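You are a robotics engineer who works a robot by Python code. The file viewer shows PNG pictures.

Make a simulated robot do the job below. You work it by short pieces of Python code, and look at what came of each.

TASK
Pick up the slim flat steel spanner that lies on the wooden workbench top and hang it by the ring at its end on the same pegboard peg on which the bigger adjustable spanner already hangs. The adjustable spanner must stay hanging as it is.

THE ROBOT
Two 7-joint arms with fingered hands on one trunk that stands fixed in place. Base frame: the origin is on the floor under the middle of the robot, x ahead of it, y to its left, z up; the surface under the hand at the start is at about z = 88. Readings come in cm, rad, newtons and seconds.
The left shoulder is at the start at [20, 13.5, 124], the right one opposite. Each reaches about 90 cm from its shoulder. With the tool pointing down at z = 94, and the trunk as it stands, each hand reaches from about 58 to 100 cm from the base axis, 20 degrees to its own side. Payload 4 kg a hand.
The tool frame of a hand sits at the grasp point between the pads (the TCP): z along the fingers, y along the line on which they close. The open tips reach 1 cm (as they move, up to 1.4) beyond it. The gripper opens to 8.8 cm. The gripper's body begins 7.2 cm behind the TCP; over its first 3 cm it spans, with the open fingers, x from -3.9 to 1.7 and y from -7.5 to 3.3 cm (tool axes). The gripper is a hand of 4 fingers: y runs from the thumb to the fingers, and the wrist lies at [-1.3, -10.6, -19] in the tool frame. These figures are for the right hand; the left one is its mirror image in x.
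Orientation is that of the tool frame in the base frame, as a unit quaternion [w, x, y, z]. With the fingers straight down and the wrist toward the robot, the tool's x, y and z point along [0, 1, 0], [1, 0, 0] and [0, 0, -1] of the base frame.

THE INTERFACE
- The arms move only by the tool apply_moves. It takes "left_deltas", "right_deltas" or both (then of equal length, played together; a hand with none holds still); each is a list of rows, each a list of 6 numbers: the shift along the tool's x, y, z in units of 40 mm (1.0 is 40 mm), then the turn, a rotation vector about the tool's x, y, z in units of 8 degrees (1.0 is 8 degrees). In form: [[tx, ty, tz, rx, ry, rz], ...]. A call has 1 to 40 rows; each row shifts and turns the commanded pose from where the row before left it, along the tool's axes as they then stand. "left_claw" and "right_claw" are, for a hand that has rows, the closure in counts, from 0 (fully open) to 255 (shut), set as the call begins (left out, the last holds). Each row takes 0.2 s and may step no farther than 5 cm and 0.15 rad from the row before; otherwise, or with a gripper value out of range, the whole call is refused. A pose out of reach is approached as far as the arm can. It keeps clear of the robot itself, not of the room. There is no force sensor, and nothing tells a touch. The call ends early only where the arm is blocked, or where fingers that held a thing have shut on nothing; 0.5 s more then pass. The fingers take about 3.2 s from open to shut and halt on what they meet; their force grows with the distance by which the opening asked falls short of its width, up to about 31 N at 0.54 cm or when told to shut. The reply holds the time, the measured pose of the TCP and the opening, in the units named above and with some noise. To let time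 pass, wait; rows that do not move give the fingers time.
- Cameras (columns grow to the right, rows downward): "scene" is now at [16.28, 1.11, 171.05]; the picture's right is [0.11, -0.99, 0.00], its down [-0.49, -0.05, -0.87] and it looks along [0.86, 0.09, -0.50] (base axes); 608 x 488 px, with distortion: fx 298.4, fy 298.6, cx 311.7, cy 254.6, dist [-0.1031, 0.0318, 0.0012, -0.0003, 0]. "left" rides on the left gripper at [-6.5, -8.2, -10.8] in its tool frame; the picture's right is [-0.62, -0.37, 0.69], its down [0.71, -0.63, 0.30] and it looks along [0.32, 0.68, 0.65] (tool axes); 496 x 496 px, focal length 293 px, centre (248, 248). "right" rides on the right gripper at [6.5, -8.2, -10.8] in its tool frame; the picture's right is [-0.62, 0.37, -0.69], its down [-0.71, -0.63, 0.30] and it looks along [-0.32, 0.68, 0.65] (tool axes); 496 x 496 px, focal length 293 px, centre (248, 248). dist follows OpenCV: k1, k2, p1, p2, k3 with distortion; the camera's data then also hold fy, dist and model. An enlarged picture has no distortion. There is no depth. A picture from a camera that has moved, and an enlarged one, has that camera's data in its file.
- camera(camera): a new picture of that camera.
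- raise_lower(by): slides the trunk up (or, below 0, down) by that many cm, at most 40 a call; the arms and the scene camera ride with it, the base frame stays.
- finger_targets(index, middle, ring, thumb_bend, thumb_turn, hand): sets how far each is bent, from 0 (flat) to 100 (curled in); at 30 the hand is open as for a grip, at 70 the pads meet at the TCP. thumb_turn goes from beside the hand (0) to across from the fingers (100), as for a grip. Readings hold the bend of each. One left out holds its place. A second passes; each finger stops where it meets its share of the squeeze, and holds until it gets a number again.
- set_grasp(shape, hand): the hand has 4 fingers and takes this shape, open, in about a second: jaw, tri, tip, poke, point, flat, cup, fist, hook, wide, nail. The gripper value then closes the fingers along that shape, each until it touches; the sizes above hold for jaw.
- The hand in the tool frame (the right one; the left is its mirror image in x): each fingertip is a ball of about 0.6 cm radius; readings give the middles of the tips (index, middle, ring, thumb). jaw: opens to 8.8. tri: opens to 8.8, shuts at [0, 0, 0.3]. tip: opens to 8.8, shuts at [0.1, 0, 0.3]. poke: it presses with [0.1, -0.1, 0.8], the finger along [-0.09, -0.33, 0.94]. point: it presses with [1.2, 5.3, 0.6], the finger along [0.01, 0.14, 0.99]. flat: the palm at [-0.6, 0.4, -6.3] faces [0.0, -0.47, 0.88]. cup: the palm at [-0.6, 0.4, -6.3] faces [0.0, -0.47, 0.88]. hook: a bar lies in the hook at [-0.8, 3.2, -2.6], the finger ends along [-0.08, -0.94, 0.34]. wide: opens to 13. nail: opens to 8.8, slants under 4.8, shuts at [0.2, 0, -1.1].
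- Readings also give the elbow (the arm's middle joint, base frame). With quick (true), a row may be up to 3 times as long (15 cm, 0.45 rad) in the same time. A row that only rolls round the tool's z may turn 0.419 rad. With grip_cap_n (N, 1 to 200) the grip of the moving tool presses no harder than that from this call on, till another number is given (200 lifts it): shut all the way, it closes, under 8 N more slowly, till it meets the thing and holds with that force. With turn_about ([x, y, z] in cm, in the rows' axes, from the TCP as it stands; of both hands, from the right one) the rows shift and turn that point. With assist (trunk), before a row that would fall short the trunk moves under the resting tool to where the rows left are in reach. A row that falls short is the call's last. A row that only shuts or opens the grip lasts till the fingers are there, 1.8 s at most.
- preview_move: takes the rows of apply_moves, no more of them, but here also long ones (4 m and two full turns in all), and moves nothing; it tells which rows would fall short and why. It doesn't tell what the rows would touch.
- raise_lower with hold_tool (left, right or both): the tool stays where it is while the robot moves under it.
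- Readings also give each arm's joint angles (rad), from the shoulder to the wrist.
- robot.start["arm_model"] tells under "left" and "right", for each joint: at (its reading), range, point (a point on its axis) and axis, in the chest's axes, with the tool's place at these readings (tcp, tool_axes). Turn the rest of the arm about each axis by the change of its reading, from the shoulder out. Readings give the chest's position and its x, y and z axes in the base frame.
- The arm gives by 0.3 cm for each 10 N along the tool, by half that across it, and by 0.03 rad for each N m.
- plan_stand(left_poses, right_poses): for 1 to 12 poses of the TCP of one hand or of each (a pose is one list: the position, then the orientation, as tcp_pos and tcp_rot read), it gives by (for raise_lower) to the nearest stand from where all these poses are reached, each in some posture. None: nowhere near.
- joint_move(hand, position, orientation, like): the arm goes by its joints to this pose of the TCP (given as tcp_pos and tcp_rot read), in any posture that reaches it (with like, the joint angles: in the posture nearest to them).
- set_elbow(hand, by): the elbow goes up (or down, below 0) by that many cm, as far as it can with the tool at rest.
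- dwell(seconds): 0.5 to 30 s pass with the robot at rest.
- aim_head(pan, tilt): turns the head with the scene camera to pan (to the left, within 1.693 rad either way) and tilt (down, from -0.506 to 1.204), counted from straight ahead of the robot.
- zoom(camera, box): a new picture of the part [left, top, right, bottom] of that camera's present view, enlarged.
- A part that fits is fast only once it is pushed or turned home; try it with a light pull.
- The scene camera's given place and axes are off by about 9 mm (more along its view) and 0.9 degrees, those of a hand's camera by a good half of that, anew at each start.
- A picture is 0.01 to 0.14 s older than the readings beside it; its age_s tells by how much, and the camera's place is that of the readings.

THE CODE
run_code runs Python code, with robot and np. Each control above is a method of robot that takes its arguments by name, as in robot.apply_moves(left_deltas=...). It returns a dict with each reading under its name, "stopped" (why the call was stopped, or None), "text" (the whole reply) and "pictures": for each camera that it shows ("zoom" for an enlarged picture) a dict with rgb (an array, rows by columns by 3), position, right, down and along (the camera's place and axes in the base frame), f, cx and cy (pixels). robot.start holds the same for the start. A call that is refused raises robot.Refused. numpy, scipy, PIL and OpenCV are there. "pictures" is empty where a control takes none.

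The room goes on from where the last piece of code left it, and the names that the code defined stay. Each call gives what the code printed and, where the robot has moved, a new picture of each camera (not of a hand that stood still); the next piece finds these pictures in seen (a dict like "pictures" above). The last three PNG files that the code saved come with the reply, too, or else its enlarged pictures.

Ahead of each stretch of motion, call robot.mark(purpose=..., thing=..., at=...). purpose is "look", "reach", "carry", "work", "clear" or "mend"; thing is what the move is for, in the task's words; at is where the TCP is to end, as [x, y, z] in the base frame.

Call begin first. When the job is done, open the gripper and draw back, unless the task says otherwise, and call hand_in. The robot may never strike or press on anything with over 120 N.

Request:
begin()

```text
The code runs in /workdir/runs/start0.
time: 0.0
left_tcp_pos: [44.89, 33.18, 165.38]
left_tcp_rot: [0.0, 0.707, 0.707, 0.0]
left_finger_gap: 8.77
left_shape: jaw
left_bend: [30.0, 30.0, 30.0, 30.0, 97.0]
left_fingertips: [[-0.48, 4.92, 0.23], [0.87, 4.98, 0.27], [2.3, 5.05, -0.02], [-0.02, -4.97, 0.11]]
left_joint angles: [0.461, 0.021, -0.541, 0.801, 0.572, 1.88, -0.696]
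left_elbow: [22.92, 17.12, 159.77]
right_tcp_pos: [44.73, -11.25, 169.9]
right_tcp_rot: [0.0, 0.707, 0.707, 0.0]
right_finger_gap: 8.77
right_shape: jaw
right_bend: [30.0, 30.0, 30.0, 30.0, 97.0]
right_fingertips: [[0.4, 4.91, 0.23], [-0.93, 4.98, 0.31], [-2.3, 4.99, 0.02], [-0.02, -4.98, 0.09]]
right_joint angles: [0.049, -0.112, 0.077, 0.689, -0.01, 1.918, 0.024]
right_elbow: [19.54, -13.16, 160.26]
trunk travel left (down, up): [-69.5, 7.5]
chest position: [20.22, 0.05, 123.91]
chest axes: [[1.0, -0.0002, -0.001], [0.0002, 1.0, -0.0001], [0.001, 0.0001, 1.0]]
head pan, tilt: [0.108, 0.517]
at 0 s; pictures: scene, right, left
```

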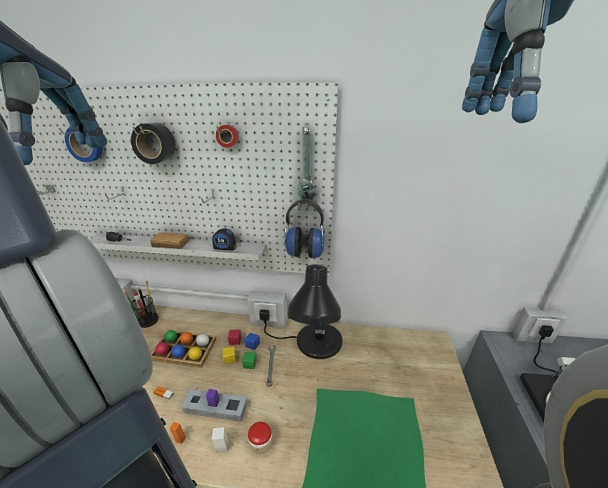

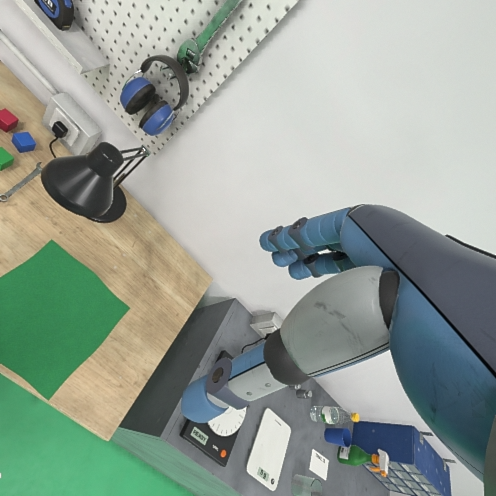

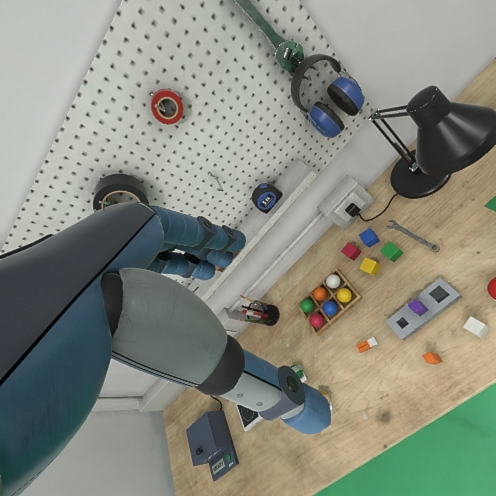

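```python
print(robot.start.keys())
for k,v in robot.start['pictures'].items():
    print(k,{a:b for a,b in v.items() if a!='rgb'})
print(robot.start['arm_model'])
z1=robot.zoom(camera='scene',box=[240,330,310,400])
z2=robot.zoom(camera='scene',box=[265,115,355,205])
z3=robot.zoom(camera='left',box=[375,200,455,280])
for z in (z1,z2,z3):
    print({a:(b if a!='rgb' else b.shape) for a,b in z['pictures']['zoom'].items()})
print(z1['text'])
```

```text
dict_keys(['stopped', 'text', 'time', 'left_tcp_pos', 'left_tcp_rot', 'left_finger_gap', 'left_shape', 'left_bend', 'left_fingertips', 'left_joint angles', 'left_elbow', 'right_tcp_pos', 'right_tcp_rot', 'right_finger_gap', 'right_shape', 'right_bend', 'right_fingertips', 'right_joint angles', 'right_elbow', 'trunk travel left (down, up)', 'chest position', 'chest axes', 'head pan, tilt', 'pictures', 'arm_model'])
scene {'position': array([ 16.28,   1.11, 171.05]), 'right': array([ 0.1069, -0.9943,  0.    ]), 'down': array([-0.4922, -0.053 , -0.8688]), 'along': array([ 0.8639,  0.0929, -0.4951]), 'f': 298.4, 'cx': 311.7, 'cy': 254.6, 'fy': 298.6, 'dist': array([-0.1031,  0.0318,  0.0012, -0.0003,  0.    ]), 'model': 'radial', 'age_s': 0.053}
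right {'position': array([ 36.67,  -4.62, 180.88]), 'right': array([ 0.3695, -0.6205,  0.6917]), 'down': array([-0.6303, -0.7143, -0.304 ]), 'along': array([ 0.6827, -0.3237, -0.6551]), 'f': 292.6, 'cx': 248.0, 'cy': 248.0, 'age_s': 0.027}
left {'position': array([ 36.69,  26.56, 176.31]), 'right': array([-0.3688, -0.62  , -0.6926]), 'down': array([-0.6296,  0.7148, -0.3046]), 'along': array([ 0.6838,  0.3237, -0.6539]), 'f': 292.6, 'cx': 248.0, 'cy': 248.0, 'age_s': 0.031}
{'left': {'at': [0.46024, 0.02164, -0.54105, 0.80146, 0.5716, 1.8792, -0.69708], 'range': [[-2.16421, 2.16421], [-1.46608, 2.05949], [-2.56563, 2.56563], [0.03491, 2.56563], [-2.86234, 2.86234], [-2.00713, 2.00713], [-3.00197, 3.00197]], 'point': [[-0.11, 13.49, -14.95], [-0.12, 13.48, 0.05], [0.08, 13.59, 10.86], [2.54, 16.94, 36.02], [5.29, 21.05, 45.7], [13.98, 34.34, 60.54], [18.2, 34.34, 54.95]], 'axis': [[-0.001, -0.0001, 1.0], [-0.4442, 0.8959, -0.0003], [-0.0183, -0.0094, -0.9998], [-0.8421, 0.5393, 0.0104], [-0.4, -0.6115, -0.6826], [-0.5125, 0.7668, -0.3866], [-0.6026, -0.0004, 0.798]], 'slides': [False, False, False, False, False, False, False], 'tcp': [24.59, 33.09, 41.57], 'tool_axes': [[-0.0001, 1.0, 0.0004], [1.0, 0.0001, 0.001], [0.001, 0.0004, -1.0]]}, 'right': {'at': [0.04835, -0.11188, 0.07662, 0.68993, -0.01082, 1.91759, 0.02409], 'range': [[-2.16421, 2.16421], [-1.46608, 2.05949], [-2.56563, 2.56563], [0.03491, 2.56563], [-2.86234, 2.86234], [-2.00713, 2.00713], [-3.00197, 3.00197]], 'point': [[-0.11, -13.51, -14.95], [-0.12, -13.52, 0.05], [-1.34, -13.46, 10.79], [-0.5, -13.22, 36.27], [1.98, -13.06, 46.86], [13.83, -12.58, 65.07], [18.05, -12.58, 59.48]], 'axis': [[0.001, 0.0001, -1.0], [0.0484, 0.9988, 0.0002], [-0.1124, 0.0053, 0.9936], [-0.0277, 0.9996, -0.0084], [0.5454, 0.0222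, 0.8379], [-0.0187, 0.9997, -0.0143], [0.6026, -0.0001, -0.798]], 'slides': [False, False, False, False, False, False, False], 'tcp': [24.44, -11.32, 46.1], 'tool_axes': [[0.0005, 1.0, 0.0002], [1.0, -0.0005, 0.001], [0.001, 0.0002, -1.0]]}}
{'position': array([ 16.28,   1.11, 171.05]), 'right': array([ 0.1069, -0.9943,  0.    ]), 'down': array([-0.4922, -0.053 , -0.8688]), 'along': array([ 0.8639,  0.0929, -0.4951]), 'f': 1974.6, 'cx': 553.5, 'cy': -501.7, 'age_s': 0.053, 'rgb': (486, 608, 3)}
{'position': array([ 16.28,   1.11, 171.05]), 'right': array([ 0.1069, -0.9943,  0.    ]), 'down': array([-0.4922, -0.053 , -0.8688]), 'along': array([ 0.8639,  0.0929, -0.4951]), 'f': 1552.5, 'cx': 312.8, 'cy': 745.1, 'age_s': 0.053, 'rgb': (486, 608, 3)}
{'position': array([ 36.69,  26.56, 176.31]), 'right': array([-0.3688, -0.62  , -0.6926]), 'down': array([-0.6296,  0.7148, -0.3046]), 'along': array([ 0.6838,  0.3237, -0.6539]), 'f': 1813.9, 'cx': -787.4, 'cy': 297.6, 'age_s': 0.031, 'rgb': (496, 496, 3)}
6.62 times; it has an f, cx and cy of its own
at 0 s; pictures: 002_zoom.png, 003_zoom.png, 004_zoom.png
```

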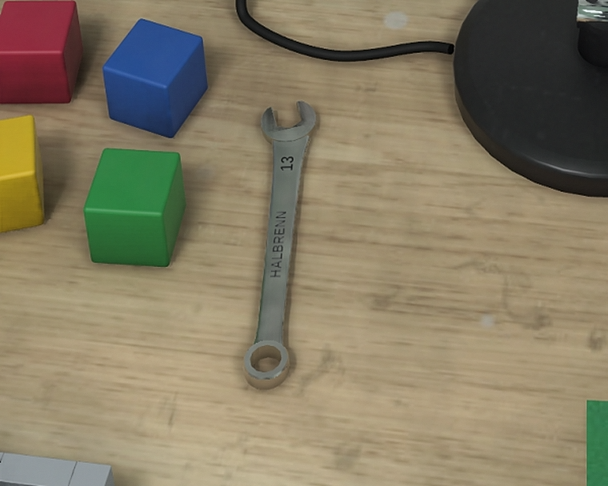

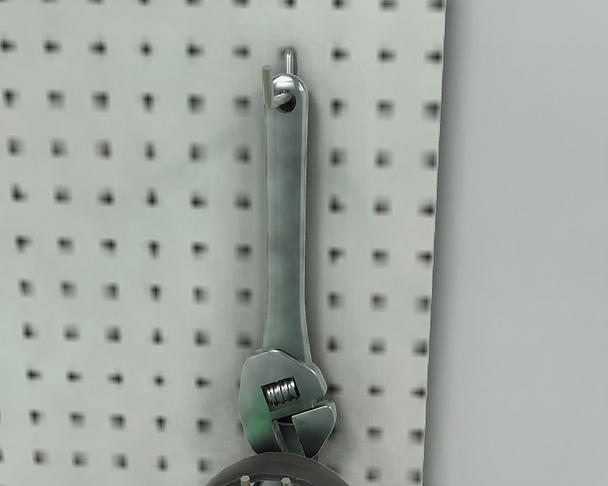

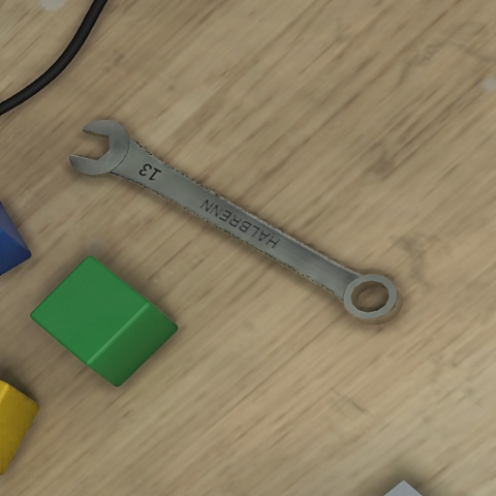

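```python
P={}
P['s_sp']=z1['pictures']['zoom'];P['s_adj']=z2['pictures']['zoom'];P['l_sp']=z3['pictures']['zoom']
def Z(name,cam,box):
    r=robot.zoom(camera=cam,box=box);P[name]=r['pictures']['zoom'];return P[name]
Z('s_peg','scene',[291,118,321,142])
Z('r_sp','right',[0,145,70,215])
Z('l_peg2','left',[195,163,235,203])
```

```text
at 0 s; pictures: 005_zoom.png, 006_zoom.png, 007_zoom.png
```

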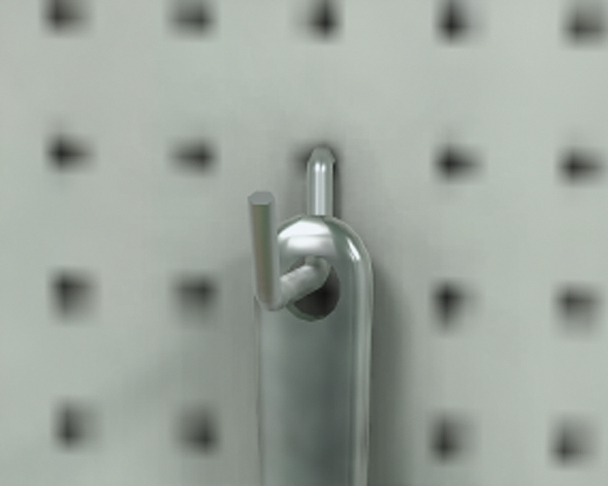

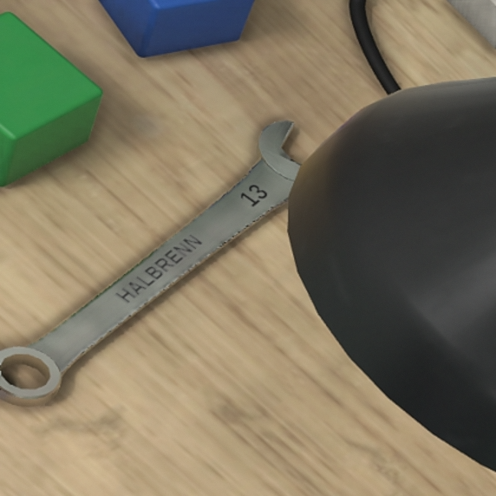

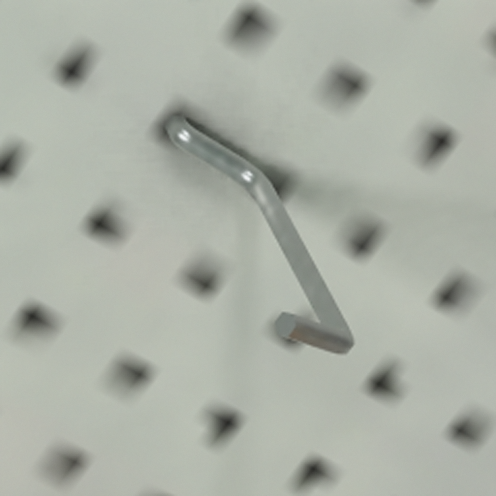

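```python
Z('l_adj','left',[235,0,325,90])
Z('r_adj','right',[165,0,255,90])
Z('s_peg2','scene',[192,185,222,209])
```

```text
at 0 s; pictures: 008_zoom.png, 009_zoom.png, 010_zoom.png
```

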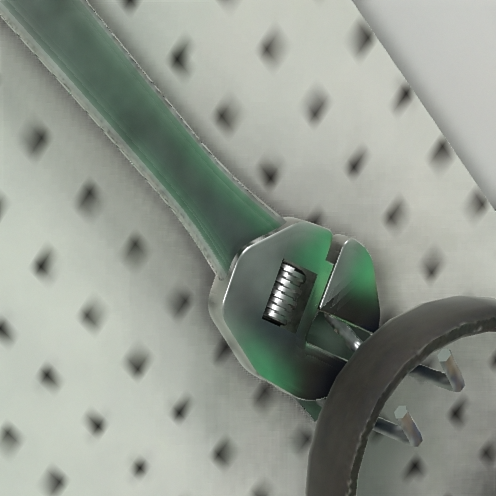

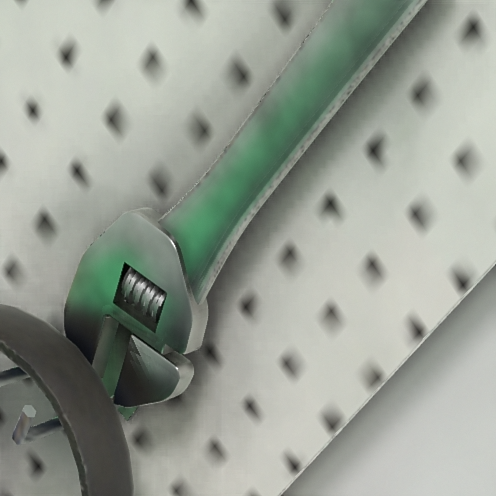

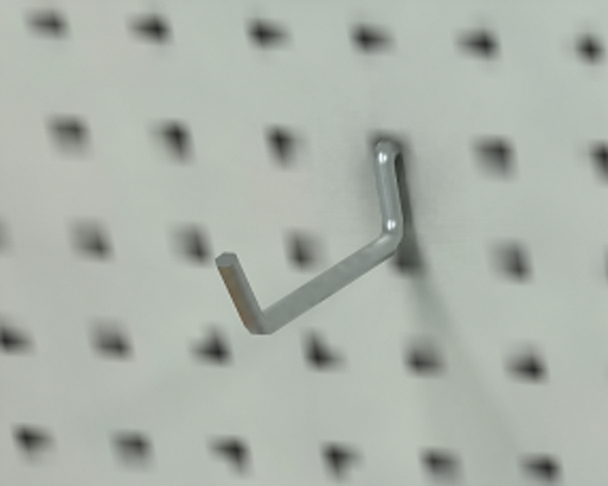

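```python
import cv2
from scipy.spatial.transform import Rotation as Rot
from scipy.optimize import least_squares
from PIL import Image
np.set_printoptions(precision=3,suppress=True,linewidth=160)
for k in ('scene','left','right'): P[k+'0']=robot.start['pictures'][k]
def ray(p,u,v):
    if isinstance(p,str): p=P[p]
    if 'dist' in p and p.get('dist') is not None:
        K=np.array([[p['f'],0,p['cx']],[0,p['fy'],p['cy']],[0,0,1.]])
        x,y=cv2.undistortPoints(np.array([[[u,v]]],float),K,np.array(p['dist']))[0,0]
    else: x,y=(u-p['cx'])/p['f'],(v-p['cy'])/p['f']
    d=x*np.array(p['right'])+y*np.array(p['down'])+np.array(p['along'])
    return np.array(p['position'],float),d/np.linalg.norm(d)
def tri(*obs):
    A=np.zeros((3,3));b=np.zeros(3);rs=[ray(*o) for o in obs]
    for o,d in rs:
        M=np.eye(3)-np.outer(d,d);A+=M;b+=M@o
    X=np.linalg.solve(A,b)
    return X,np.array([np.linalg.norm(np.cross(X-o,d)) for o,d in rs])
def onz(p,u,v,z):
    o,d=ray(p,u,v);return o+d*(z-o[2])/d[2]
def onx(p,u,v,x):
    o,d=ray(p,u,v);return o+d*(x-o[0])/d[0]
print('ring',tri(('s_sp',266,358),('l_sp',371,296),('r_sp',24,372)))
print('13',tri(('s_sp',287,163),('l_sp',150,173),('r_sp',254,195)))
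print('jaw tipL',tri(('s_sp',269,108),('l_sp',70,157),('r_sp',291,121)))
print('jaw tipR',tri(('s_sp',299,102),('l_sp',84,127)))
print('peg2 tip',tri(('s_peg2',226,259),('l_peg2',285,326)))
print('peg2 bend',tri(('s_peg2',261,325),('l_peg2',342,342)))
print('peg2 root',tri(('s_peg2',392,238),('l_peg2',256,181)))
print('peg2 top',tri(('s_peg2',385,148),('l_peg2',178,128)))
print('worm',tri(('s_adj',282,393),('l_adj',287,293),('r_adj',143,293)))
print('headphone peg L',tri(('s_adj',244,479),('l_adj',402,413)))
print('headphone peg R',tri(('s_adj',286,481),('l_adj',446,357),('r_adj',28,411)))
```

```text
ring (array([72.637, 20.245, 91.858]), array([0.937, 1.425, 0.952]))
13 (array([84.104, 21.939, 91.477]), array([0.965, 1.469, 0.92 ]))
jaw tipL (array([87.641, 23.704, 91.452]), array([0.946, 1.434, 0.89 ]))
jaw tipR (array([86.062, 22.356, 94.132]), array([0.96, 0.96]))
peg2 tip (array([ 92.465,  41.702, 143.017]), array([1.146, 1.146]))
peg2 bend (array([ 93.289,  41.657, 141.34 ]), array([1.148, 1.148]))
peg2 root (array([ 99.91 ,  41.609, 140.956]), array([1.136, 1.136]))
peg2 top (array([100.283,  41.597, 142.831]), array([1.157, 1.157]))
worm (array([ 99.82 ,  12.172, 144.714]), array([0.797, 0.938, 0.145]))
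headphone peg L (array([ 92.143,  13.374, 142.4  ]), array([0.901, 0.901]))
headphone peg R (array([ 92.849,  11.081, 142.08 ]), array([0.853, 1.01 , 0.183]))
at 0 s; pictures: none, as the robot has not moved
```

```python
Z('s_obj','scene',[140,310,290,460])
Z('l_obj','left',[326,200,496,370])
Z('r_obj','right',[0,80,170,250])
```

```text
at 0 s; pictures: 011_zoom.png, 012_zoom.png, 013_zoom.png
```

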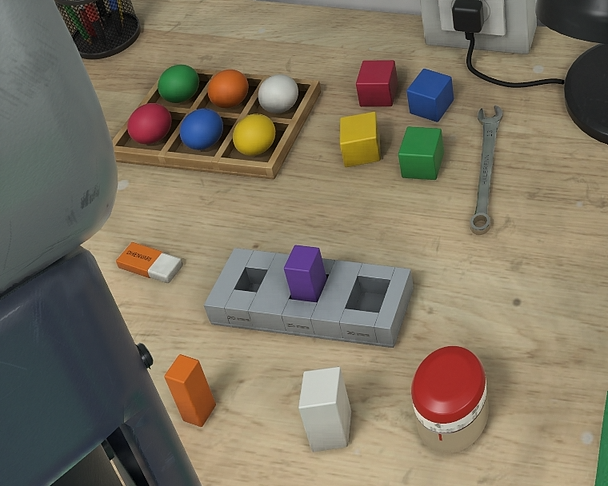

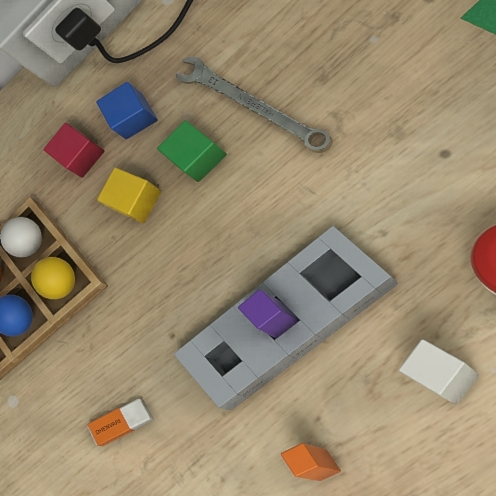

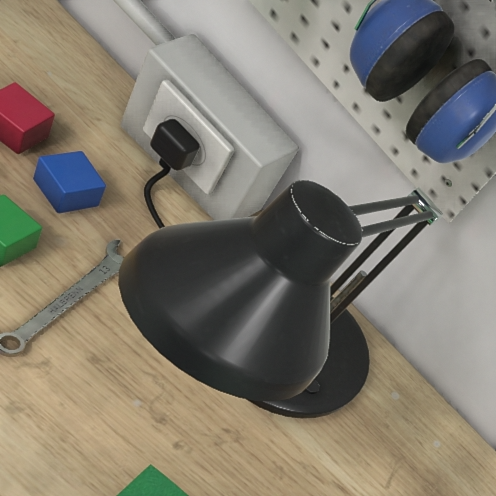

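```python
Z('s_brd','scene',[180,75,350,211])
Z('l_brd','left',[140,0,380,240])
Z('r_brd','right',[90,0,310,220])
```

```text
at 0 s; pictures: 014_zoom.png, 015_zoom.png, 016_zoom.png
```

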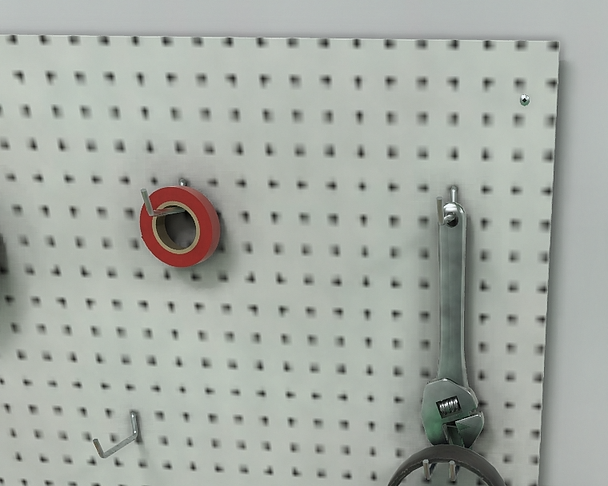

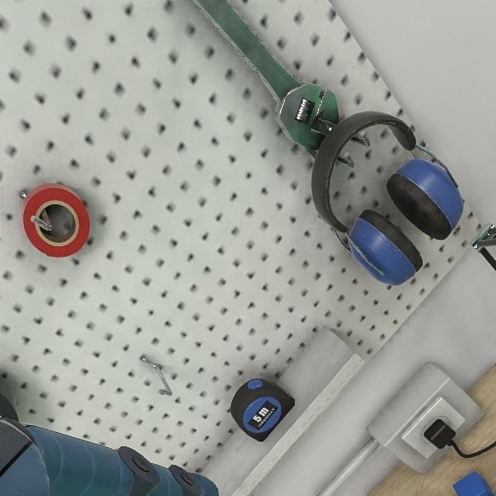

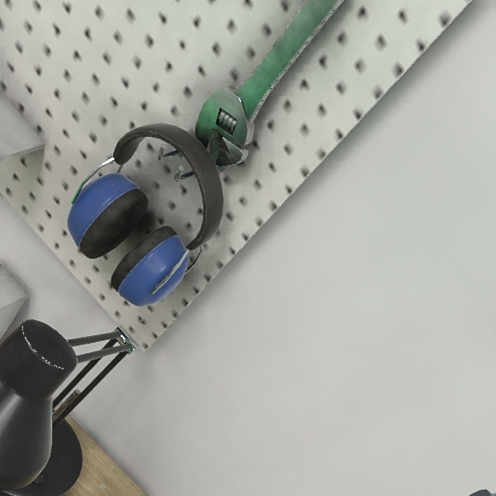

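```python
Z('s_rh','scene',[450,50,560,138])
Z('s_lh','scene',[0,85,120,181])
Z('l_fing','left',[150,200,270,320])
```

```text
at 0 s; pictures: 017_zoom.png, 018_zoom.png, 019_zoom.png
```

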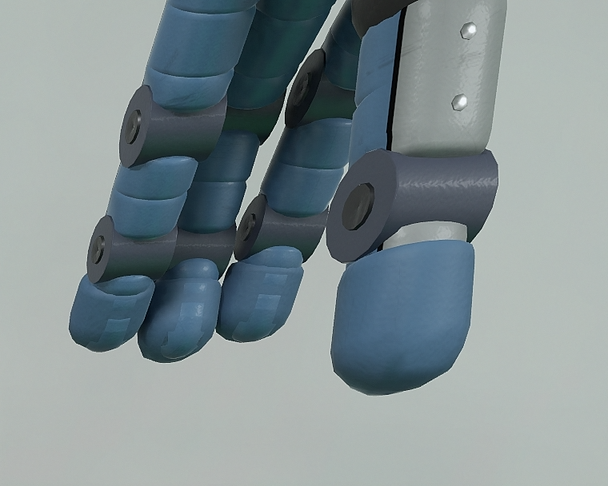

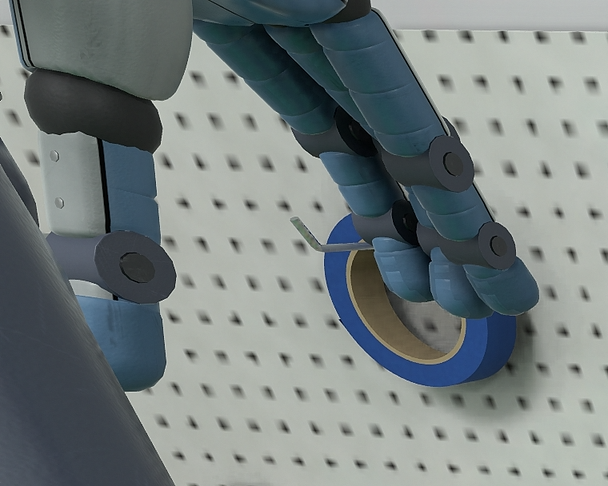

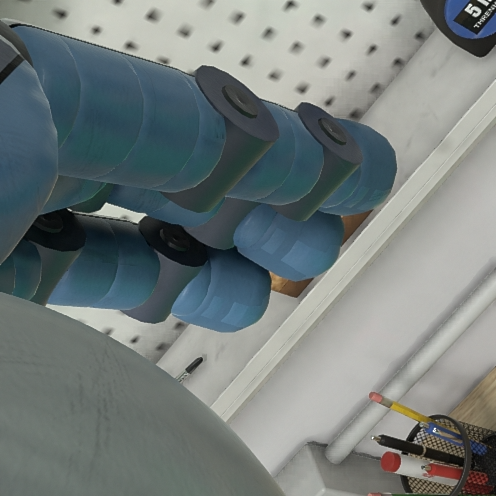

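```python
from scipy import ndimage as ndi
def camR(p): 
    M=np.array([p['right'],p['down'],p['along']],float).T
    U,_,Vt=np.linalg.svd(M);return U@Vt
def proj(p,X,e=None):
    if isinstance(p,str): p=P[p]
    R=camR(p);o=np.array(p['position'],float)
    if e is not None:
        o=o+R@e[3:6];R=R@Rot.from_rotvec(e[:3]).as_matrix()
    c=(np.atleast_2d(X)-o)@R
    x,y=c[:,0]/c[:,2],c[:,1]/c[:,2]
    if p.get('dist') is not None:
        k1,k2,p1,p2,k3=p['dist'];r2=x*x+y*y;s=1+k1*r2+k2*r2**2+k3*r2**3
        x,y=x*s+2*p1*x*y+p2*(r2+2*x*x),y*s+p1*(r2+2*y*y)+2*p2*x*y
    return np.stack([p['f']*x+p['cx'],p.get('fy',p['f'])*y+p['cy']],1)
def rect(name,x,yr=(55,0),zr=(180,115),s=10,e=None):
    ys=np.arange(yr[0],yr[1],-1/s);zs=np.arange(zr[0],zr[1],-1/s)
    Y,Zz=np.meshgrid(ys,zs);X=np.stack([np.full(Y.size,x),Y.ravel(),Zz.ravel()],1)
    uv=proj(name,X,e).reshape(*Y.shape,2).astype(np.float32)
    return cv2.remap(P[name]['rgb'],uv[...,0],uv[...,1],cv2.INTER_LINEAR)
ims=[rect(n,102) for n in ('s_brd','l_brd','r_brd')]
Image.fromarray(np.hstack(ims)).save('rect.png')
```

```text
at 0 s; pictures: rect.png
```

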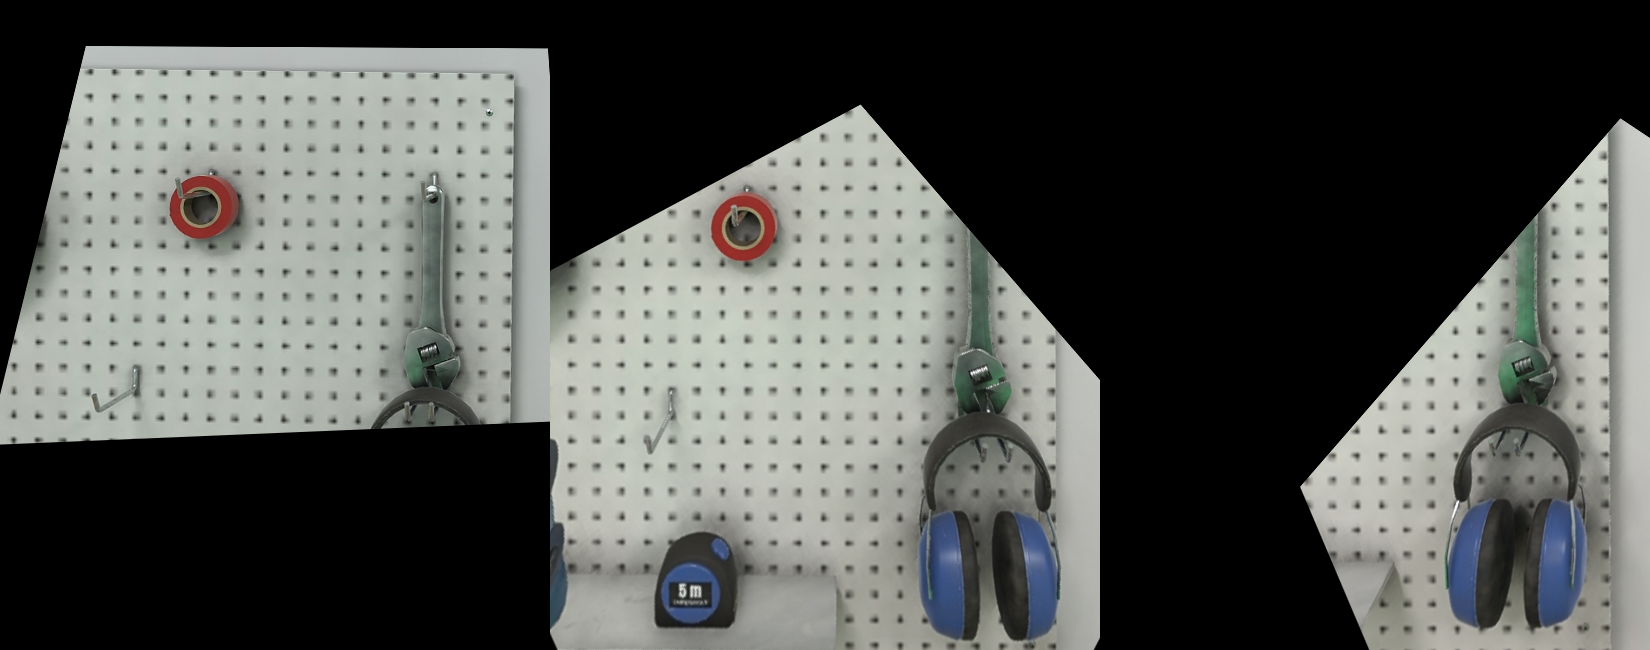

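```python
def holes(name,x,y0,z0,pitch,e=None,yr=(55,0),zr=(180,115),s=10,tol=0.7):
    im=rect(name,x,yr,zr,s,e).astype(float);g=im.mean(2)
    bg=ndi.median_filter(g,size=int(2.1*s)|1)
    d=np.clip(1-g/np.maximum(bg,1),0,1)
    lab,n=ndi.label(d>0.15);out=[]
    for k,sl in enumerate(ndi.find_objects(lab),1):
        m=lab[sl]==k;a=m.sum()/s/s
        if not(0.2<a<1.2) or max(m.shape)>1.3*s: continue
        w=d[sl]*m;vv,uu=np.mgrid[sl];u,v=(uu*w).sum()/w.sum(),(vv*w).sum()/w.sum()
        an=np.linspace(0,2*np.pi,24,endpoint=False)
        rg=ndi.map_coordinates(g,[v+s*np.sin(an),u+s*np.cos(an)],order=1)
        if rg.min()<110 or rg.max()-rg.min()>40: continue
        y,z=yr[0]-u/s,zr[0]-v/s
        i,j=round((y-y0)/pitch),round((z0-z)/pitch)
        if abs(y-y0-i*pitch)<tol and abs(z0-z-j*pitch)<tol and i>-3 and j>-4:
            out.append((i,j,*proj(name,[x,y,z],e)[0]))
    return np.array(out)
H={'s_brd':holes('s_brd',102,11.6,162.6,2.455),'l_brd':holes('l_brd',102,35.3-9*2.53,161.2,2.53),'r_brd':holes('r_brd',102,12.1,162.0,2.5)}
print({k:len(v) for k,v in H.items()})
OBS={'ring':[('s_sp',266,358),('l_sp',371,296),('r_sp',24,372)],
'13':[('s_sp',287,163),('l_sp',150,173),('r_sp',254,195)],
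'jawL':[('s_sp',269,108),('l_sp',70,157),('r_sp',291,121)],
'jawR':[('s_sp',299,102),('l_sp',84,127)],
'p2tip':[('s_peg2',226,259),('l_peg2',285,326)],
'p2bend':[('s_peg2',261,325),('l_peg2',342,342)],
'p2root':[('s_peg2',392,238),('l_peg2',256,181)],
'worm':[('s_adj',282,393),('l_adj',287,293),('r_adj',143,293)],
'hpL':[('s_adj',244,479),('l_adj',402,413)],
'hpR':[('s_adj',286,481),('l_adj',446,357),('r_adj',28,411)],
'redtip':[('s_brd',143.5,191),('l_brd',33,219)],
'white':[('s_obj',278,94),('l_obj',21,237)],
'yellow':[('s_obj',254,135),('l_obj',53,278)],
'spot1':[('s_obj',516,302),('l_obj',445,154)],
'spot2':[('s_obj',122,185),('l_obj',12,401)],
'sortFR':[('s_obj',413,269),('l_obj',333,226)],
'sortFL':[('s_obj',233,249),('l_obj',175,354)],
'greenFR':[('s_sp',180,152),('l_sp',91,256),('r_sp',12,13)],
'greenNR':[('s_sp',164,214),('l_sp',149,303)],
'lampTop':[('scene0',316,268),('left0',422,98),('r_obj',326,213)],
'cloth':[('scene0',317,389),('l_obj',461,18),('r_obj',151,464)],
}
TABLE=['spot1','spot2','cloth']
def Rq(q): return Rot.from_quat([q[1],q[2],q[3],q[0]]).as_matrix()
def qR(R):
    q=Rot.from_matrix(R).as_quat();return [float(q[3]),float(q[0]),float(q[1]),float(q[2])]
S=robot.start
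for h,n in(('right','s_rh'),('left','s_lh'),('left','l_fing')):
    X=np.array(S[h+'_tcp_pos'])+np.array(S[h+'_fingertips'])@Rq(S[h+'_tcp_rot']).T
    print(n,proj(n,X))
KNOWN=[]
SHOT={}   # picture name -> shot id (pictures of one resting pose share one)
def board(b,i,j):
    i=np.asarray(i,float);j=np.asarray(j,float)
    return np.stack([b[0]-np.sin(b[3])*i*b[4],b[1]+np.cos(b[3])*i*b[4],b[2]-j*b[4]],-1)
def BA(verbose=True):
    global E,B,PT,ES
    names=list(OBS);shots=sorted(set(SHOT.values()))
    x0=np.concatenate([np.zeros(18),[102,12,162,0,2.54,88],np.zeros(6*len(shots))]+[tri(*OBS[n])[0] for n in names])
    n0=24+6*len(shots)
    def unp(x):
        return {'s':x[:6],'l':x[6:12],'r':x[12:18]},x[18:24],{s:x[24+6*k:30+6*k] for k,s in enumerate(shots)},dict(zip(names,x[n0:].reshape(-1,3)))
    def res(x):
        E,b,ES,PT=unp(x);r=[]
        ee=lambda n:E[n[0]]+(ES[SHOT[n]] if n in SHOT else 0)
        r.append(E['s']/np.array([.01,.01,.01,.5,.5,.9]))
        for c in'lr': r.append(E[c]/np.array([.006,.006,.006,.3,.3,.5]))
        for s in shots: r.append(ES[s]/np.array([.001,.001,.001,.03,.03,.03]))
        r.append([(b[4]-2.54)/.03,(b[5]-88)/.6,b[3]/.05])
        for n,h in H.items(): r.append(((proj(n,board(b,h[:,0],h[:,1]),ee(n))-h[:,2:])/P[n]['f']*np.linalg.norm(board(b,h[:,0],h[:,1])-P[n]['position'],axis=1)[:,None]/0.12).ravel())
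        for k in names:
            for n,u,v in OBS[k]: r.append((proj(n,PT[k],ee(n))[0]-[u,v])/max(1.2,P[n]['f']/1200))
        for k in TABLE: r.append([(PT[k][2]-b[5])/.1])
        for n,X,u,v,sg in KNOWN: r.append((proj(n,X,ee(n))[0]-[u,v])/sg)
        return np.concatenate(r)
    so=least_squares(res,x0,loss='soft_l1',f_scale=2,x_scale='jac')
    E,B,ES,PT=unp(so.x)
    sd=np.sqrt(np.diag(np.linalg.inv(so.jac.T@so.jac)));sE,sB,_,sP=unp(sd)
    if verbose:
        print('cost',so.cost,len(so.fun))
        for c in E: print(c,E[c],sE[c])
        print('board',B,sB)
        for s in ES: print('shot',s,ES[s])
        for k in names: print(k,PT[k],sP[k],[np.round(np.linalg.norm(proj(n,PT[k],err(n))[0]-[u,v]),1).item() for n,u,v in OBS[k]])
def err(n): return E[n[0]]+(ES.get(SHOT.get(n),0))
BA()
```

```text
{'s_brd': 204, 'l_brd': 211, 'r_brd': 57}
s_rh [[ 90.572 334.066]
 [157.521 338.725]
 [233.939 322.711]
 [382.3   357.215]]
s_lh [[443.543 328.895]
 [399.793 329.176]
 [348.894 316.44 ]
 [ 29.901 404.691]]
l_fing [[344.425 167.107]
 [292.471 228.489]
 [223.825 284.361]
 [652.175 830.62 ]]
cost 163.14994907897855 1068
s [-0.008  0.001 -0.012 -0.633  0.477 -0.847] [0.001 0.004 0.002 0.284 0.255 0.358]
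l [-0.001 -0.007 -0.004 -0.041 -0.508  0.231] [0.003 0.002 0.003 0.234 0.29  0.315]
r [-0.    -0.006  0.003 -0.104  0.107 -0.463] [0.003 0.002 0.003 0.252 0.236 0.336]
board [102.688  12.655 161.613  -0.005   2.534  88.116] [0.502 0.36  0.26  0.004 0.015 0.511]
ring [73.578 20.863 89.071] [0.403 0.296 0.565] [1.3, 0.6, 0.9]
13 [85.461 22.666 88.579] [0.461 0.328 0.583] [0.9, 1.4, 1.2]
jawL [89.115 24.506 88.539] [0.481 0.341 0.587] [0.8, 0.8, 1.1]
jawR [89.708 22.992 88.581] [0.509 0.34  0.627] [0.8, 0.6]
p2tip [ 94.556  43.125 141.515] [0.553 0.412 0.336] [2.3, 1.5]
p2bend [ 95.542  43.128 139.708] [0.56  0.414 0.345] [2.3, 1.5]
p2root [102.317  43.067 139.368] [0.608 0.433 0.349] [0.2, 0.1]
worm [100.373  12.69  144.265] [0.507 0.354 0.303] [1.5, 1.2, 2.2]
hpL [ 93.244  13.805 141.626] [0.495 0.335 0.319] [0.3, 0.2]
hpR [ 93.45   11.571 141.512] [0.466 0.333 0.309] [1.0, 1.7, 1.0]
redtip [ 94.663  35.556 161.735] [0.657 0.405 0.276] [0.1, 0.1]
white [86.164 48.358 90.974] [0.607 0.46  0.768] [0.1, 0.1]
yellow [79.972 48.393 90.973] [0.549 0.441 0.741] [0.1, 0.1]
spot1 [65.842 15.456 88.131] [0.373 0.282 0.518] [0.7, 0.5]
spot2 [73.958 61.302 88.111] [0.451 0.433 0.52 ] [0.3, 0.2]
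sortFR [66.131 25.718 91.017] [0.415 0.301 0.654] [1.0, 1.0]
sortFL [65.829 43.619 91.594] [0.439 0.375 0.676] [0.8, 0.9]
greenFR [ 77.6    27.272 100.886] [0.428 0.321 0.587] [66.0, 1.8, 8.7]
greenNR [78.863 27.165 91.834] [0.445 0.322 0.588] [1.0, 0.8]
lampTop [ 75.714   6.699 132.35 ] [0.437 0.294 0.423] [1.4, 0.5, 0.1]
cloth [73.895  5.597 88.111] [0.392 0.293 0.518] [0.5, 0.7, 0.9]
at 0 s; pictures: none, as the robot has not moved
```

```python
del OBS['greenFR']
BA(False);print(B,PT['ring'],PT['13'])
def rayc(n,u,v):
    p=P[n];e=err(n);o,d=ray(n,u,v);R=camR(p)
    return o+R@e[3:],R@Rot.from_rotvec(e[:3]).as_matrix()@R.T@d
def onpl(n,u,v,ax,val):
    o,d=rayc(n,u,v);return o+d*(val-o[ax])/d[ax]
def rectp(n,O,ex,ey,xr,yr,s):
    xs=np.arange(xr[0],xr[1],1/s);ys=np.arange(yr[0],yr[1],1/s)
    A,Bb=np.meshgrid(xs,ys);X=O+A.reshape(-1,1)*ex+Bb.reshape(-1,1)*ey
    uv=proj(n,X,err(n)).reshape(*A.shape,2).astype(np.float32)
    return cv2.remap(P[n]['rgb'],uv[...,0],uv[...,1],cv2.INTER_CUBIC)
ax=PT['13']-PT['ring'];ax[2]=0;ax/=np.linalg.norm(ax);print(np.degrees(np.arctan2(ax[1],ax[0])))
O=PT['ring'].copy();O[2]=PT['13'][2]
ey=np.array([ax[1],-ax[0],0])
ims=[]
for n in('s_sp','l_sp','r_sp'):
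    im=rectp(n,O,ax,ey,(-2,18),(-2.5,2.5),60).copy()
    for k in range(21): cv2.line(im,(k*60,0),(k*60,20),(255,0,0),1);cv2.putText(im,str(k-2),(k*60+2,32),0,.45,(255,0,0))
    for k in range(6): cv2.line(im,(0,k*60),(20,k*60),(255,0,0),1)
    ims.append(im)
Image.fromarray(np.vstack(ims)).save('sp.png')
for nm,uv in(('tip',(261,198)),('bend',(269,297)),('at adj',(317,269)),('top',(321,155))):
    print(nm,onpl('s_peg',*uv,1,B[1]),onpl('s_peg',*uv,0,{'tip':B[0]-8.28,'bend':B[0]-7.3,'at adj':100.5,'top':B[0]-.4}[nm]))
Rpick=np.array([ax,ey,[0,0,-1]]).T
def Rhang(a,yaw=0):
    a=np.radians(a);z=np.array([np.cos(a),0,-np.sin(a)]);y=np.array([0,1.,0])
    return Rot.from_euler('z',yaw,degrees=True).as_matrix()@np.array([np.cross(y,z),y,z]).T
tip=np.array([94.4,12.65,161.5]);rt=np.array([-8,0,1.0])
poses=[[*(O+7.7*ax),*qR(Rpick)]]+[[*(tip-Rhang(a)@rt),*qR(Rhang(a))] for a in(60,45,20,0)]
print(np.array(poses))
print(robot.plan_stand(left_poses=[list(map(float,p)) for p in poses])['text'])
```

```text
[102.75   12.647 161.594  -0.004   2.537  88.101] [73.501 20.851 89.139] [85.406 22.657 88.595]
8.627835426062974
tip [ 94.421  12.647 161.81 ] [ 94.47   12.654 161.804]
bend [ 95.425  12.647 160.033] [ 95.45   12.65  160.029]
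at adj [102.31   12.647 159.627] [100.5    12.416 159.864]
top [102.875  12.647 161.629] [102.35   12.58  161.685]
[[ 81.113  22.006  88.595   0.      0.997   0.075   0.   ]
 [ 86.972  12.65  158.366   0.259   0.      0.966   0.   ]
 [ 88.036  12.65  156.55    0.383   0.      0.924   0.   ]
 [ 90.724  12.65  154.324   0.574   0.      0.819   0.   ]
 [ 93.4    12.65  153.5     0.707   0.      0.707   0.   ]]
by: None
at 0 s; pictures: scene, sp.png
```

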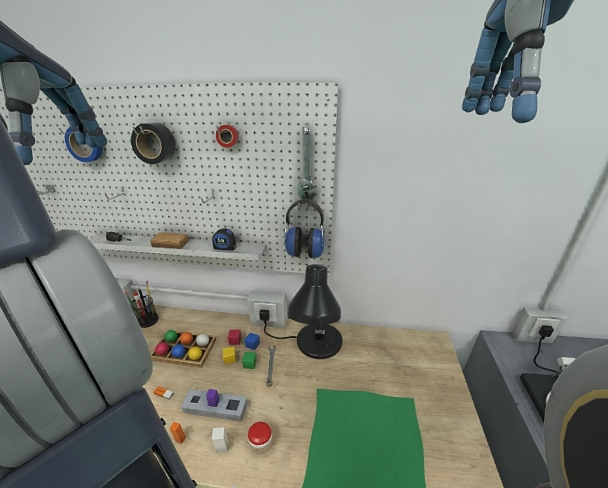

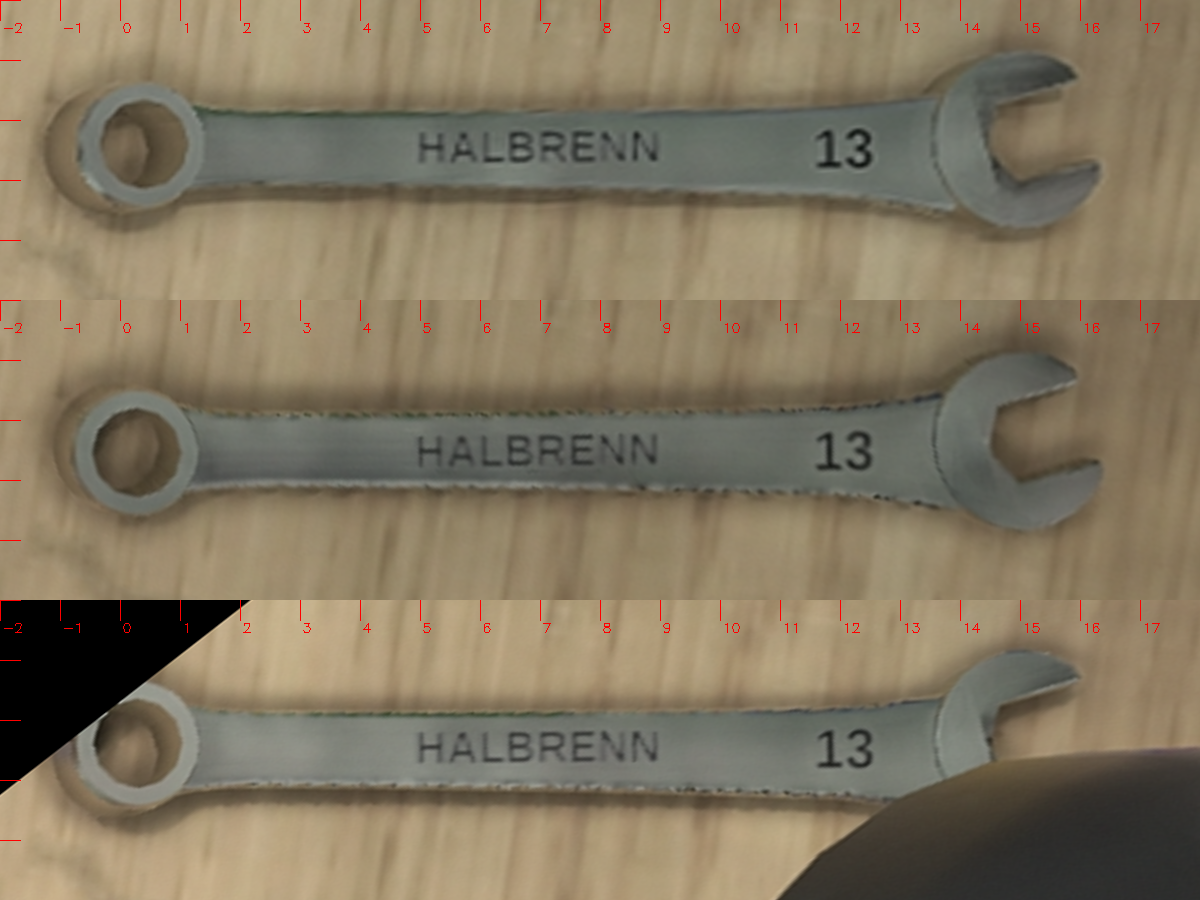

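```python
AM=S['arm_model']['left'];Q0=np.array(AM['at']);RG=np.array(AM['range'])
CH=np.array(S['chest position']);CA=np.array(S['chest axes']).T
def fk(q,dz=0,full=False):
    R=np.eye(3);t=np.zeros(3);pts=[]
    for k in range(7):
        p=np.array(AM['point'][k]);a=np.array(AM['axis'][k]);a=a/np.linalg.norm(a)
        pts.append(R@p+t)
        Rk=Rot.from_rotvec(a*(q[k]-Q0[k])).as_matrix()
        t=t+R@(p-Rk@p);R=R@Rk
    c=CH+[0,0,dz]
    pos=c+CA@(R@np.array(AM['tcp'])+t);Rt=CA@R@np.array(AM['tool_axes']).T
    return (pos,Rt,c+np.array(pts)@CA.T) if full else (pos,Rt)
def ik(p,R,q0,dz=0,w=0.02):
    def r(q):
        a,b=fk(q,dz);return np.concatenate([a-p,30*Rot.from_matrix(b@R.T).as_rotvec(),w*(q-q0)])
    s=least_squares(r,np.clip(q0,RG[:,0]+.021,RG[:,1]-.021),bounds=(RG[:,0]+.02,RG[:,1]-.02))
    return s.x,np.linalg.norm(s.fun[:6])
print(fk(Q0,full=True))
q,e_=ik(O+7.7*ax,Rpick,Q0);print('pick',q,e_,fk(q,full=True)[2][[3,5,6]])
qp=q
for dz in(0,7):
  for yaw in(0,-15,-30):
    for a in(60,50,40,20,0):
        R=Rhang(a,yaw);q,e_=ik(tip-R@rt,R,qp,dz);pts=fk(q,dz,True)[2]
        print(dz,yaw,a,q,round(e_,2),pts[3],pts[5])
```

```text
(array([ 44.858,  33.139, 165.452]), array([[ 0.,  1.,  0.],
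       [ 1., -0.,  0.],
       [ 0., -0., -1.]]), array([[ 20.098,  13.539, 108.959],
       [ 20.103,  13.53 , 123.959],
       [ 20.314,  13.641, 134.769],
       [ 22.799,  16.993, 159.926],
       [ 25.56 ,  21.104, 169.603],
       [ 34.267,  34.393, 184.433],
       [ 38.482,  34.392, 178.838]]))
pick [ 0.299  1.455 -0.019  0.784  0.735  1.141 -2.121] 3.782076917433899e-05 [[ 54.707  24.255 124.453]
 [ 80.767  32.668 107.572]
 [ 81.399  28.499 101.98 ]]
0 0 60 [-0.187  0.747  0.129  0.218  2.27  -1.631 -1.466] 6.42 [ 46.714   8.    147.913] [ 70.35    3.091 169.175]
0 0 50 [-0.13   0.785  0.622  0.218  1.803 -1.583 -1.331] 3.49 [ 47.189   7.816 147.33 ] [ 71.247   2.739 168.073]
0 0 40 [-0.123  0.821  0.749  0.218  1.641 -1.498 -1.208] 0.83 [ 47.797   7.557 146.54 ] [ 72.393   2.253 166.582]
0 0 20 [-0.131  0.562  0.172  0.907  1.883 -1.009 -0.532] 0.0 [ 42.105   9.995 152.525] [ 72.458   2.059 159.634]
0 0 0 [-0.184  0.598  0.044  1.07   1.464 -0.873  0.127] 0.0 [ 43.032   9.084 151.655] [ 74.419   2.061 152.243]
0 -15 60 [-0.119  0.723 -0.003  0.218 -0.571  1.499  1.425] 4.65 [ 46.542  10.366 148.526] [ 70.019   7.555 170.338]
0 -15 50 [-0.147  0.745 -0.256  0.218 -0.32   1.389  1.502] 1.71 [ 47.004  10.484 148.035] [ 70.891   7.779 169.411]
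0 -15 40 [-0.468  0.76  -1.299  0.6    0.572  1.095  1.404] 0.0 [ 44.514   5.186 149.394] [ 71.129   7.922 167.255]
0 -15 20 [ 0.012  0.45   0.2    1.094  2.003 -0.652 -0.662] 0.0 [ 39.038  13.023 154.844] [ 70.465   8.099 159.633]
0 -15 0 [ 0.064  0.51   0.287  1.238  1.201 -0.613  0.278] 0.0 [ 40.827  13.799 153.677] [ 72.359   7.593 152.243]
0 -30 60 [-0.038  0.715 -0.135  0.218 -0.223  1.388  1.146] 3.98 [ 46.508  13.016 148.761] [ 69.954  12.559 170.782]
0 -30 50 [-0.017  0.734 -0.117  0.218 -0.171  1.292  1.226] 1.16 [ 46.972  13.491 148.263] [ 70.832  13.456 169.84 ]
0 -30 40 [-0.358  0.67  -1.068  0.679  0.685  0.975  1.06 ] 0.0 [ 43.516   8.214 151.09 ] [ 70.698  14.107 167.254]
0 -30 20 [ 0.325  0.456  0.507  1.13   2.205 -0.419 -1.03 ] 0.0 [ 38.462  17.809 154.901] [ 70.102  14.448 159.633]
0 -30 0 [-0.415  0.541 -0.674  1.284  2.806  0.183 -0.912] 0.0 [ 40.277   7.164 153.37 ] [ 71.801  13.468 152.241]
7 0 60 [-0.168  0.825  0.271  0.218  2.152 -1.655 -1.415] 2.83 [ 48.429   7.717 152.785] [ 73.587   2.557 172.156]
7 0 50 [-0.127  0.866  0.687  0.22   1.739 -1.601 -1.282] 0.0 [ 48.88    7.482 152.121] [ 74.464   2.058 170.852]
7 0 40 [-0.079  0.606  0.297  0.824  2.049 -1.244 -0.877] 0.0 [ 43.362  10.587 158.581] [ 73.143   2.059 167.25 ]
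7 0 20 [-0.211  0.531  0.008  1.172  1.817 -0.885 -0.271] 0.0 [ 41.053   9.008 160.169] [ 72.458   2.06  159.634]
7 0 0 [-0.162  0.619  0.077  1.254  1.286 -0.921  0.381] 0.0 [ 43.659   9.38  158.17 ] [ 74.419   2.061 152.244]
7 -15 60 [-0.189  0.814 -0.576  0.218 -0.041  1.489  1.397] 0.97 [ 48.299  10.171 153.458] [ 73.335   7.19  173.438]
7 -15 50 [ 0.1    0.604  0.514  0.744  2.161 -1.231 -1.312] 0.0 [ 43.281  14.018 158.802] [ 72.403   7.578 170.853]
7 -15 40 [ 0.089  0.489  0.354  1.029  2.183 -0.929 -1.061] 0.0 [ 40.138  14.022 161.143] [ 71.126   7.921 167.25 ]
7 -15 20 [-0.102  0.436  0.008  1.325  1.793 -0.516 -0.317] 0.0 [ 38.58   11.604 162.064] [ 70.465   8.1   159.634]
7 -15 0 [-0.817  0.945 -1.39   1.405  2.842  0.138 -0.35 ] 0.0 [ 43.013  -5.564 151.522] [ 72.359   7.592 152.242]
7 -30 60 [-0.074  0.797 -0.431  0.218  0.054  1.388  1.128] 0.25 [ 48.265  12.977 153.744] [ 73.272  12.488 173.975]
7 -30 50 [-0.461  0.718 -1.21   0.819  0.728  1.01   0.934] 0.0 [ 43.766   5.641 157.232] [ 71.843  13.446 170.858]
7 -30 40 [-0.603  0.722 -1.334  1.072  0.975  0.79   0.812] 0.0 [ 42.304   2.616 157.424] [ 70.697  14.107 167.254]
7 -30 20 [ 0.07   0.417  0.075  1.356  2.013 -0.171 -0.651] 0.0 [ 38.054  14.503 162.415] [ 70.102  14.449 159.633]
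7 -30 0 [-0.595  0.687 -0.975  1.448  2.842  0.395 -0.736] 0.0 [ 42.08    2.342 157.497] [ 71.801  13.468 152.241]
at 0 s; pictures: none, as the robot has not moved
```

```python
from scipy.spatial.transform import Slerp
from scipy.interpolate import PchipInterpolator
CP=np.array(S['left_tcp_pos'],float);CR=Rq(S['left_tcp_rot'])
def rows_for(poses,p=None,R=None):
    p=CP if p is None else p;R=CR if R is None else R;rows=[]
    for p2,R2 in poses:
        rows.append([*map(float,R.T@(p2-p)/4),*map(float,np.degrees(Rot.from_matrix(R.T@R2).as_rotvec())/8)]);p,R=p2,R2
    return rows
def ease(n,r=0.3):
    t=(np.arange(n)+.5)/n;v=np.sin(np.clip(np.minimum(t,1-t)/r,0,1)*np.pi/2);return np.cumsum(v)/v.sum()
def path(wps,n,r=0.3,p=None,R=None,wr=25):
    ps=[CP if p is None else p]+[np.array(w[0],float) for w in wps];Rs=Rot.from_matrix([CR if R is None else R]+[w[1] for w in wps])
    d=[max(np.linalg.norm(ps[k+1]-ps[k]),wr*(Rs[k].inv()*Rs[k+1]).magnitude(),1e-6) for k in range(len(wps))]
    s=np.r_[0,np.cumsum(d)];s/=s[-1];f=PchipInterpolator(s,np.array(ps));sl=Slerp(s,Rs)
    return [(f(t),sl(min(t,1)).as_matrix()) for t in ease(n,r)]
LOG=[]
def go(poses,**kw):
    global CP,CR,last
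    r=robot.apply_moves(left_deltas=rows_for(poses),**kw);CP,CR=poses[-1];last=r;LOG.append((CP,CR,r));rep(r);return r
def rep(r):
    print('stopped',r['stopped'],'t',r['time'],'pos',r['left_tcp_pos'],'cmd',CP,'rot err',Rot.from_matrix(Rq(r['left_tcp_rot'])@CR.T).as_rotvec())
    print('gap',r['left_finger_gap'],r['left_bend'],r['left_fingertips'],'q',r['left_joint angles'],'elbow',r['left_elbow'],'chest',r.get('chest position'))
G=O+7.7*ax
pl=path([(G+[0,0,12],Rpick)],26)
rw=np.array(rows_for(pl));print(np.linalg.norm(rw[:,:3],axis=1).max()*4,np.radians(np.linalg.norm(rw[:,3:],axis=1).max()*8))
print(robot.preview_move(left_deltas=rw.tolist())['text'])
q=Q0
for p,R in pl[1::3]:
    q,e_=ik(p,R,q);print(p,q,round(e_,2),fk(q,0,True)[2][3])
# lamp shade rim
for z in(114,117,120): print(z,onpl('scene0',288,316,2,z),onpl('scene0',341,316,2,z),onpl('left0',416,158,2,z),onpl('r_obj',119,275,2,z))
```

```text
3.6887459711435526 0.06979396556286102
every row is in reach
left fingertips at the last pose, as now bent (base frame): [[81.2, 17.0, 100.5], [82.6, 17.1, 100.4], [84.0, 17.3, 100.7], [80.2, 26.9, 100.6]]
[ 45.599  32.961 164.113] [ 0.43  -0.012 -0.508  0.898  0.53   1.814 -0.72 ] 0.0 [ 21.897  16.334 160.039]
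[ 49.012  31.908 158.008] [ 0.366 -0.086 -0.422  1.214  0.478  1.596 -0.841] 0.0 [ 19.812  15.04  160.16 ]
[ 54.101  30.339 148.906] [ 0.314 -0.065 -0.38   1.503  0.539  1.378 -1.076] 0.0 [ 20.729  15.174 160.15 ]
[ 59.441  28.691 139.355] [ 0.296  0.065 -0.339  1.667  0.662  1.228 -1.372] 0.0 [ 25.33   16.407 159.698]
[ 64.782  27.044 129.803] [ 0.308  0.272 -0.262  1.706  0.783  1.138 -1.665] 0.0 [ 32.31   18.417 157.722]
[ 70.122  25.396 120.252] [ 0.321  0.527 -0.17   1.62   0.844  1.094 -1.895] 0.0 [ 40.094  20.824 153.284]
[ 75.399  23.769 110.815] [ 0.31   0.815 -0.103  1.404  0.831  1.105 -2.035] 0.0 [ 47.37   22.653 146.006]
[ 79.546  22.489 103.398] [ 0.284  1.075 -0.079  1.115  0.785  1.176 -2.081] 0.0 [ 52.146  23.18  137.846]
[ 81.113  22.006 100.595] [ 0.272  1.191 -0.076  0.96   0.762  1.227 -2.08 ] 0.0 [ 53.58   23.172 133.91 ]
114 [ 77.802  14.712 114.   ] [ 79.671  -0.13  114.   ] [ 81.104  10.185 114.   ] [ 72.421  14.488 114.   ]
117 [ 74.51   14.018 117.   ] [ 76.282  -0.043 117.   ] [ 78.99   10.958 117.   ] [ 70.803  13.643 117.   ]
120 [ 71.219  13.324 120.   ] [ 72.892   0.044 120.   ] [ 76.877  11.73  120.   ] [ 69.185  12.799 120.   ]
at 0 s; pictures: scene
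```

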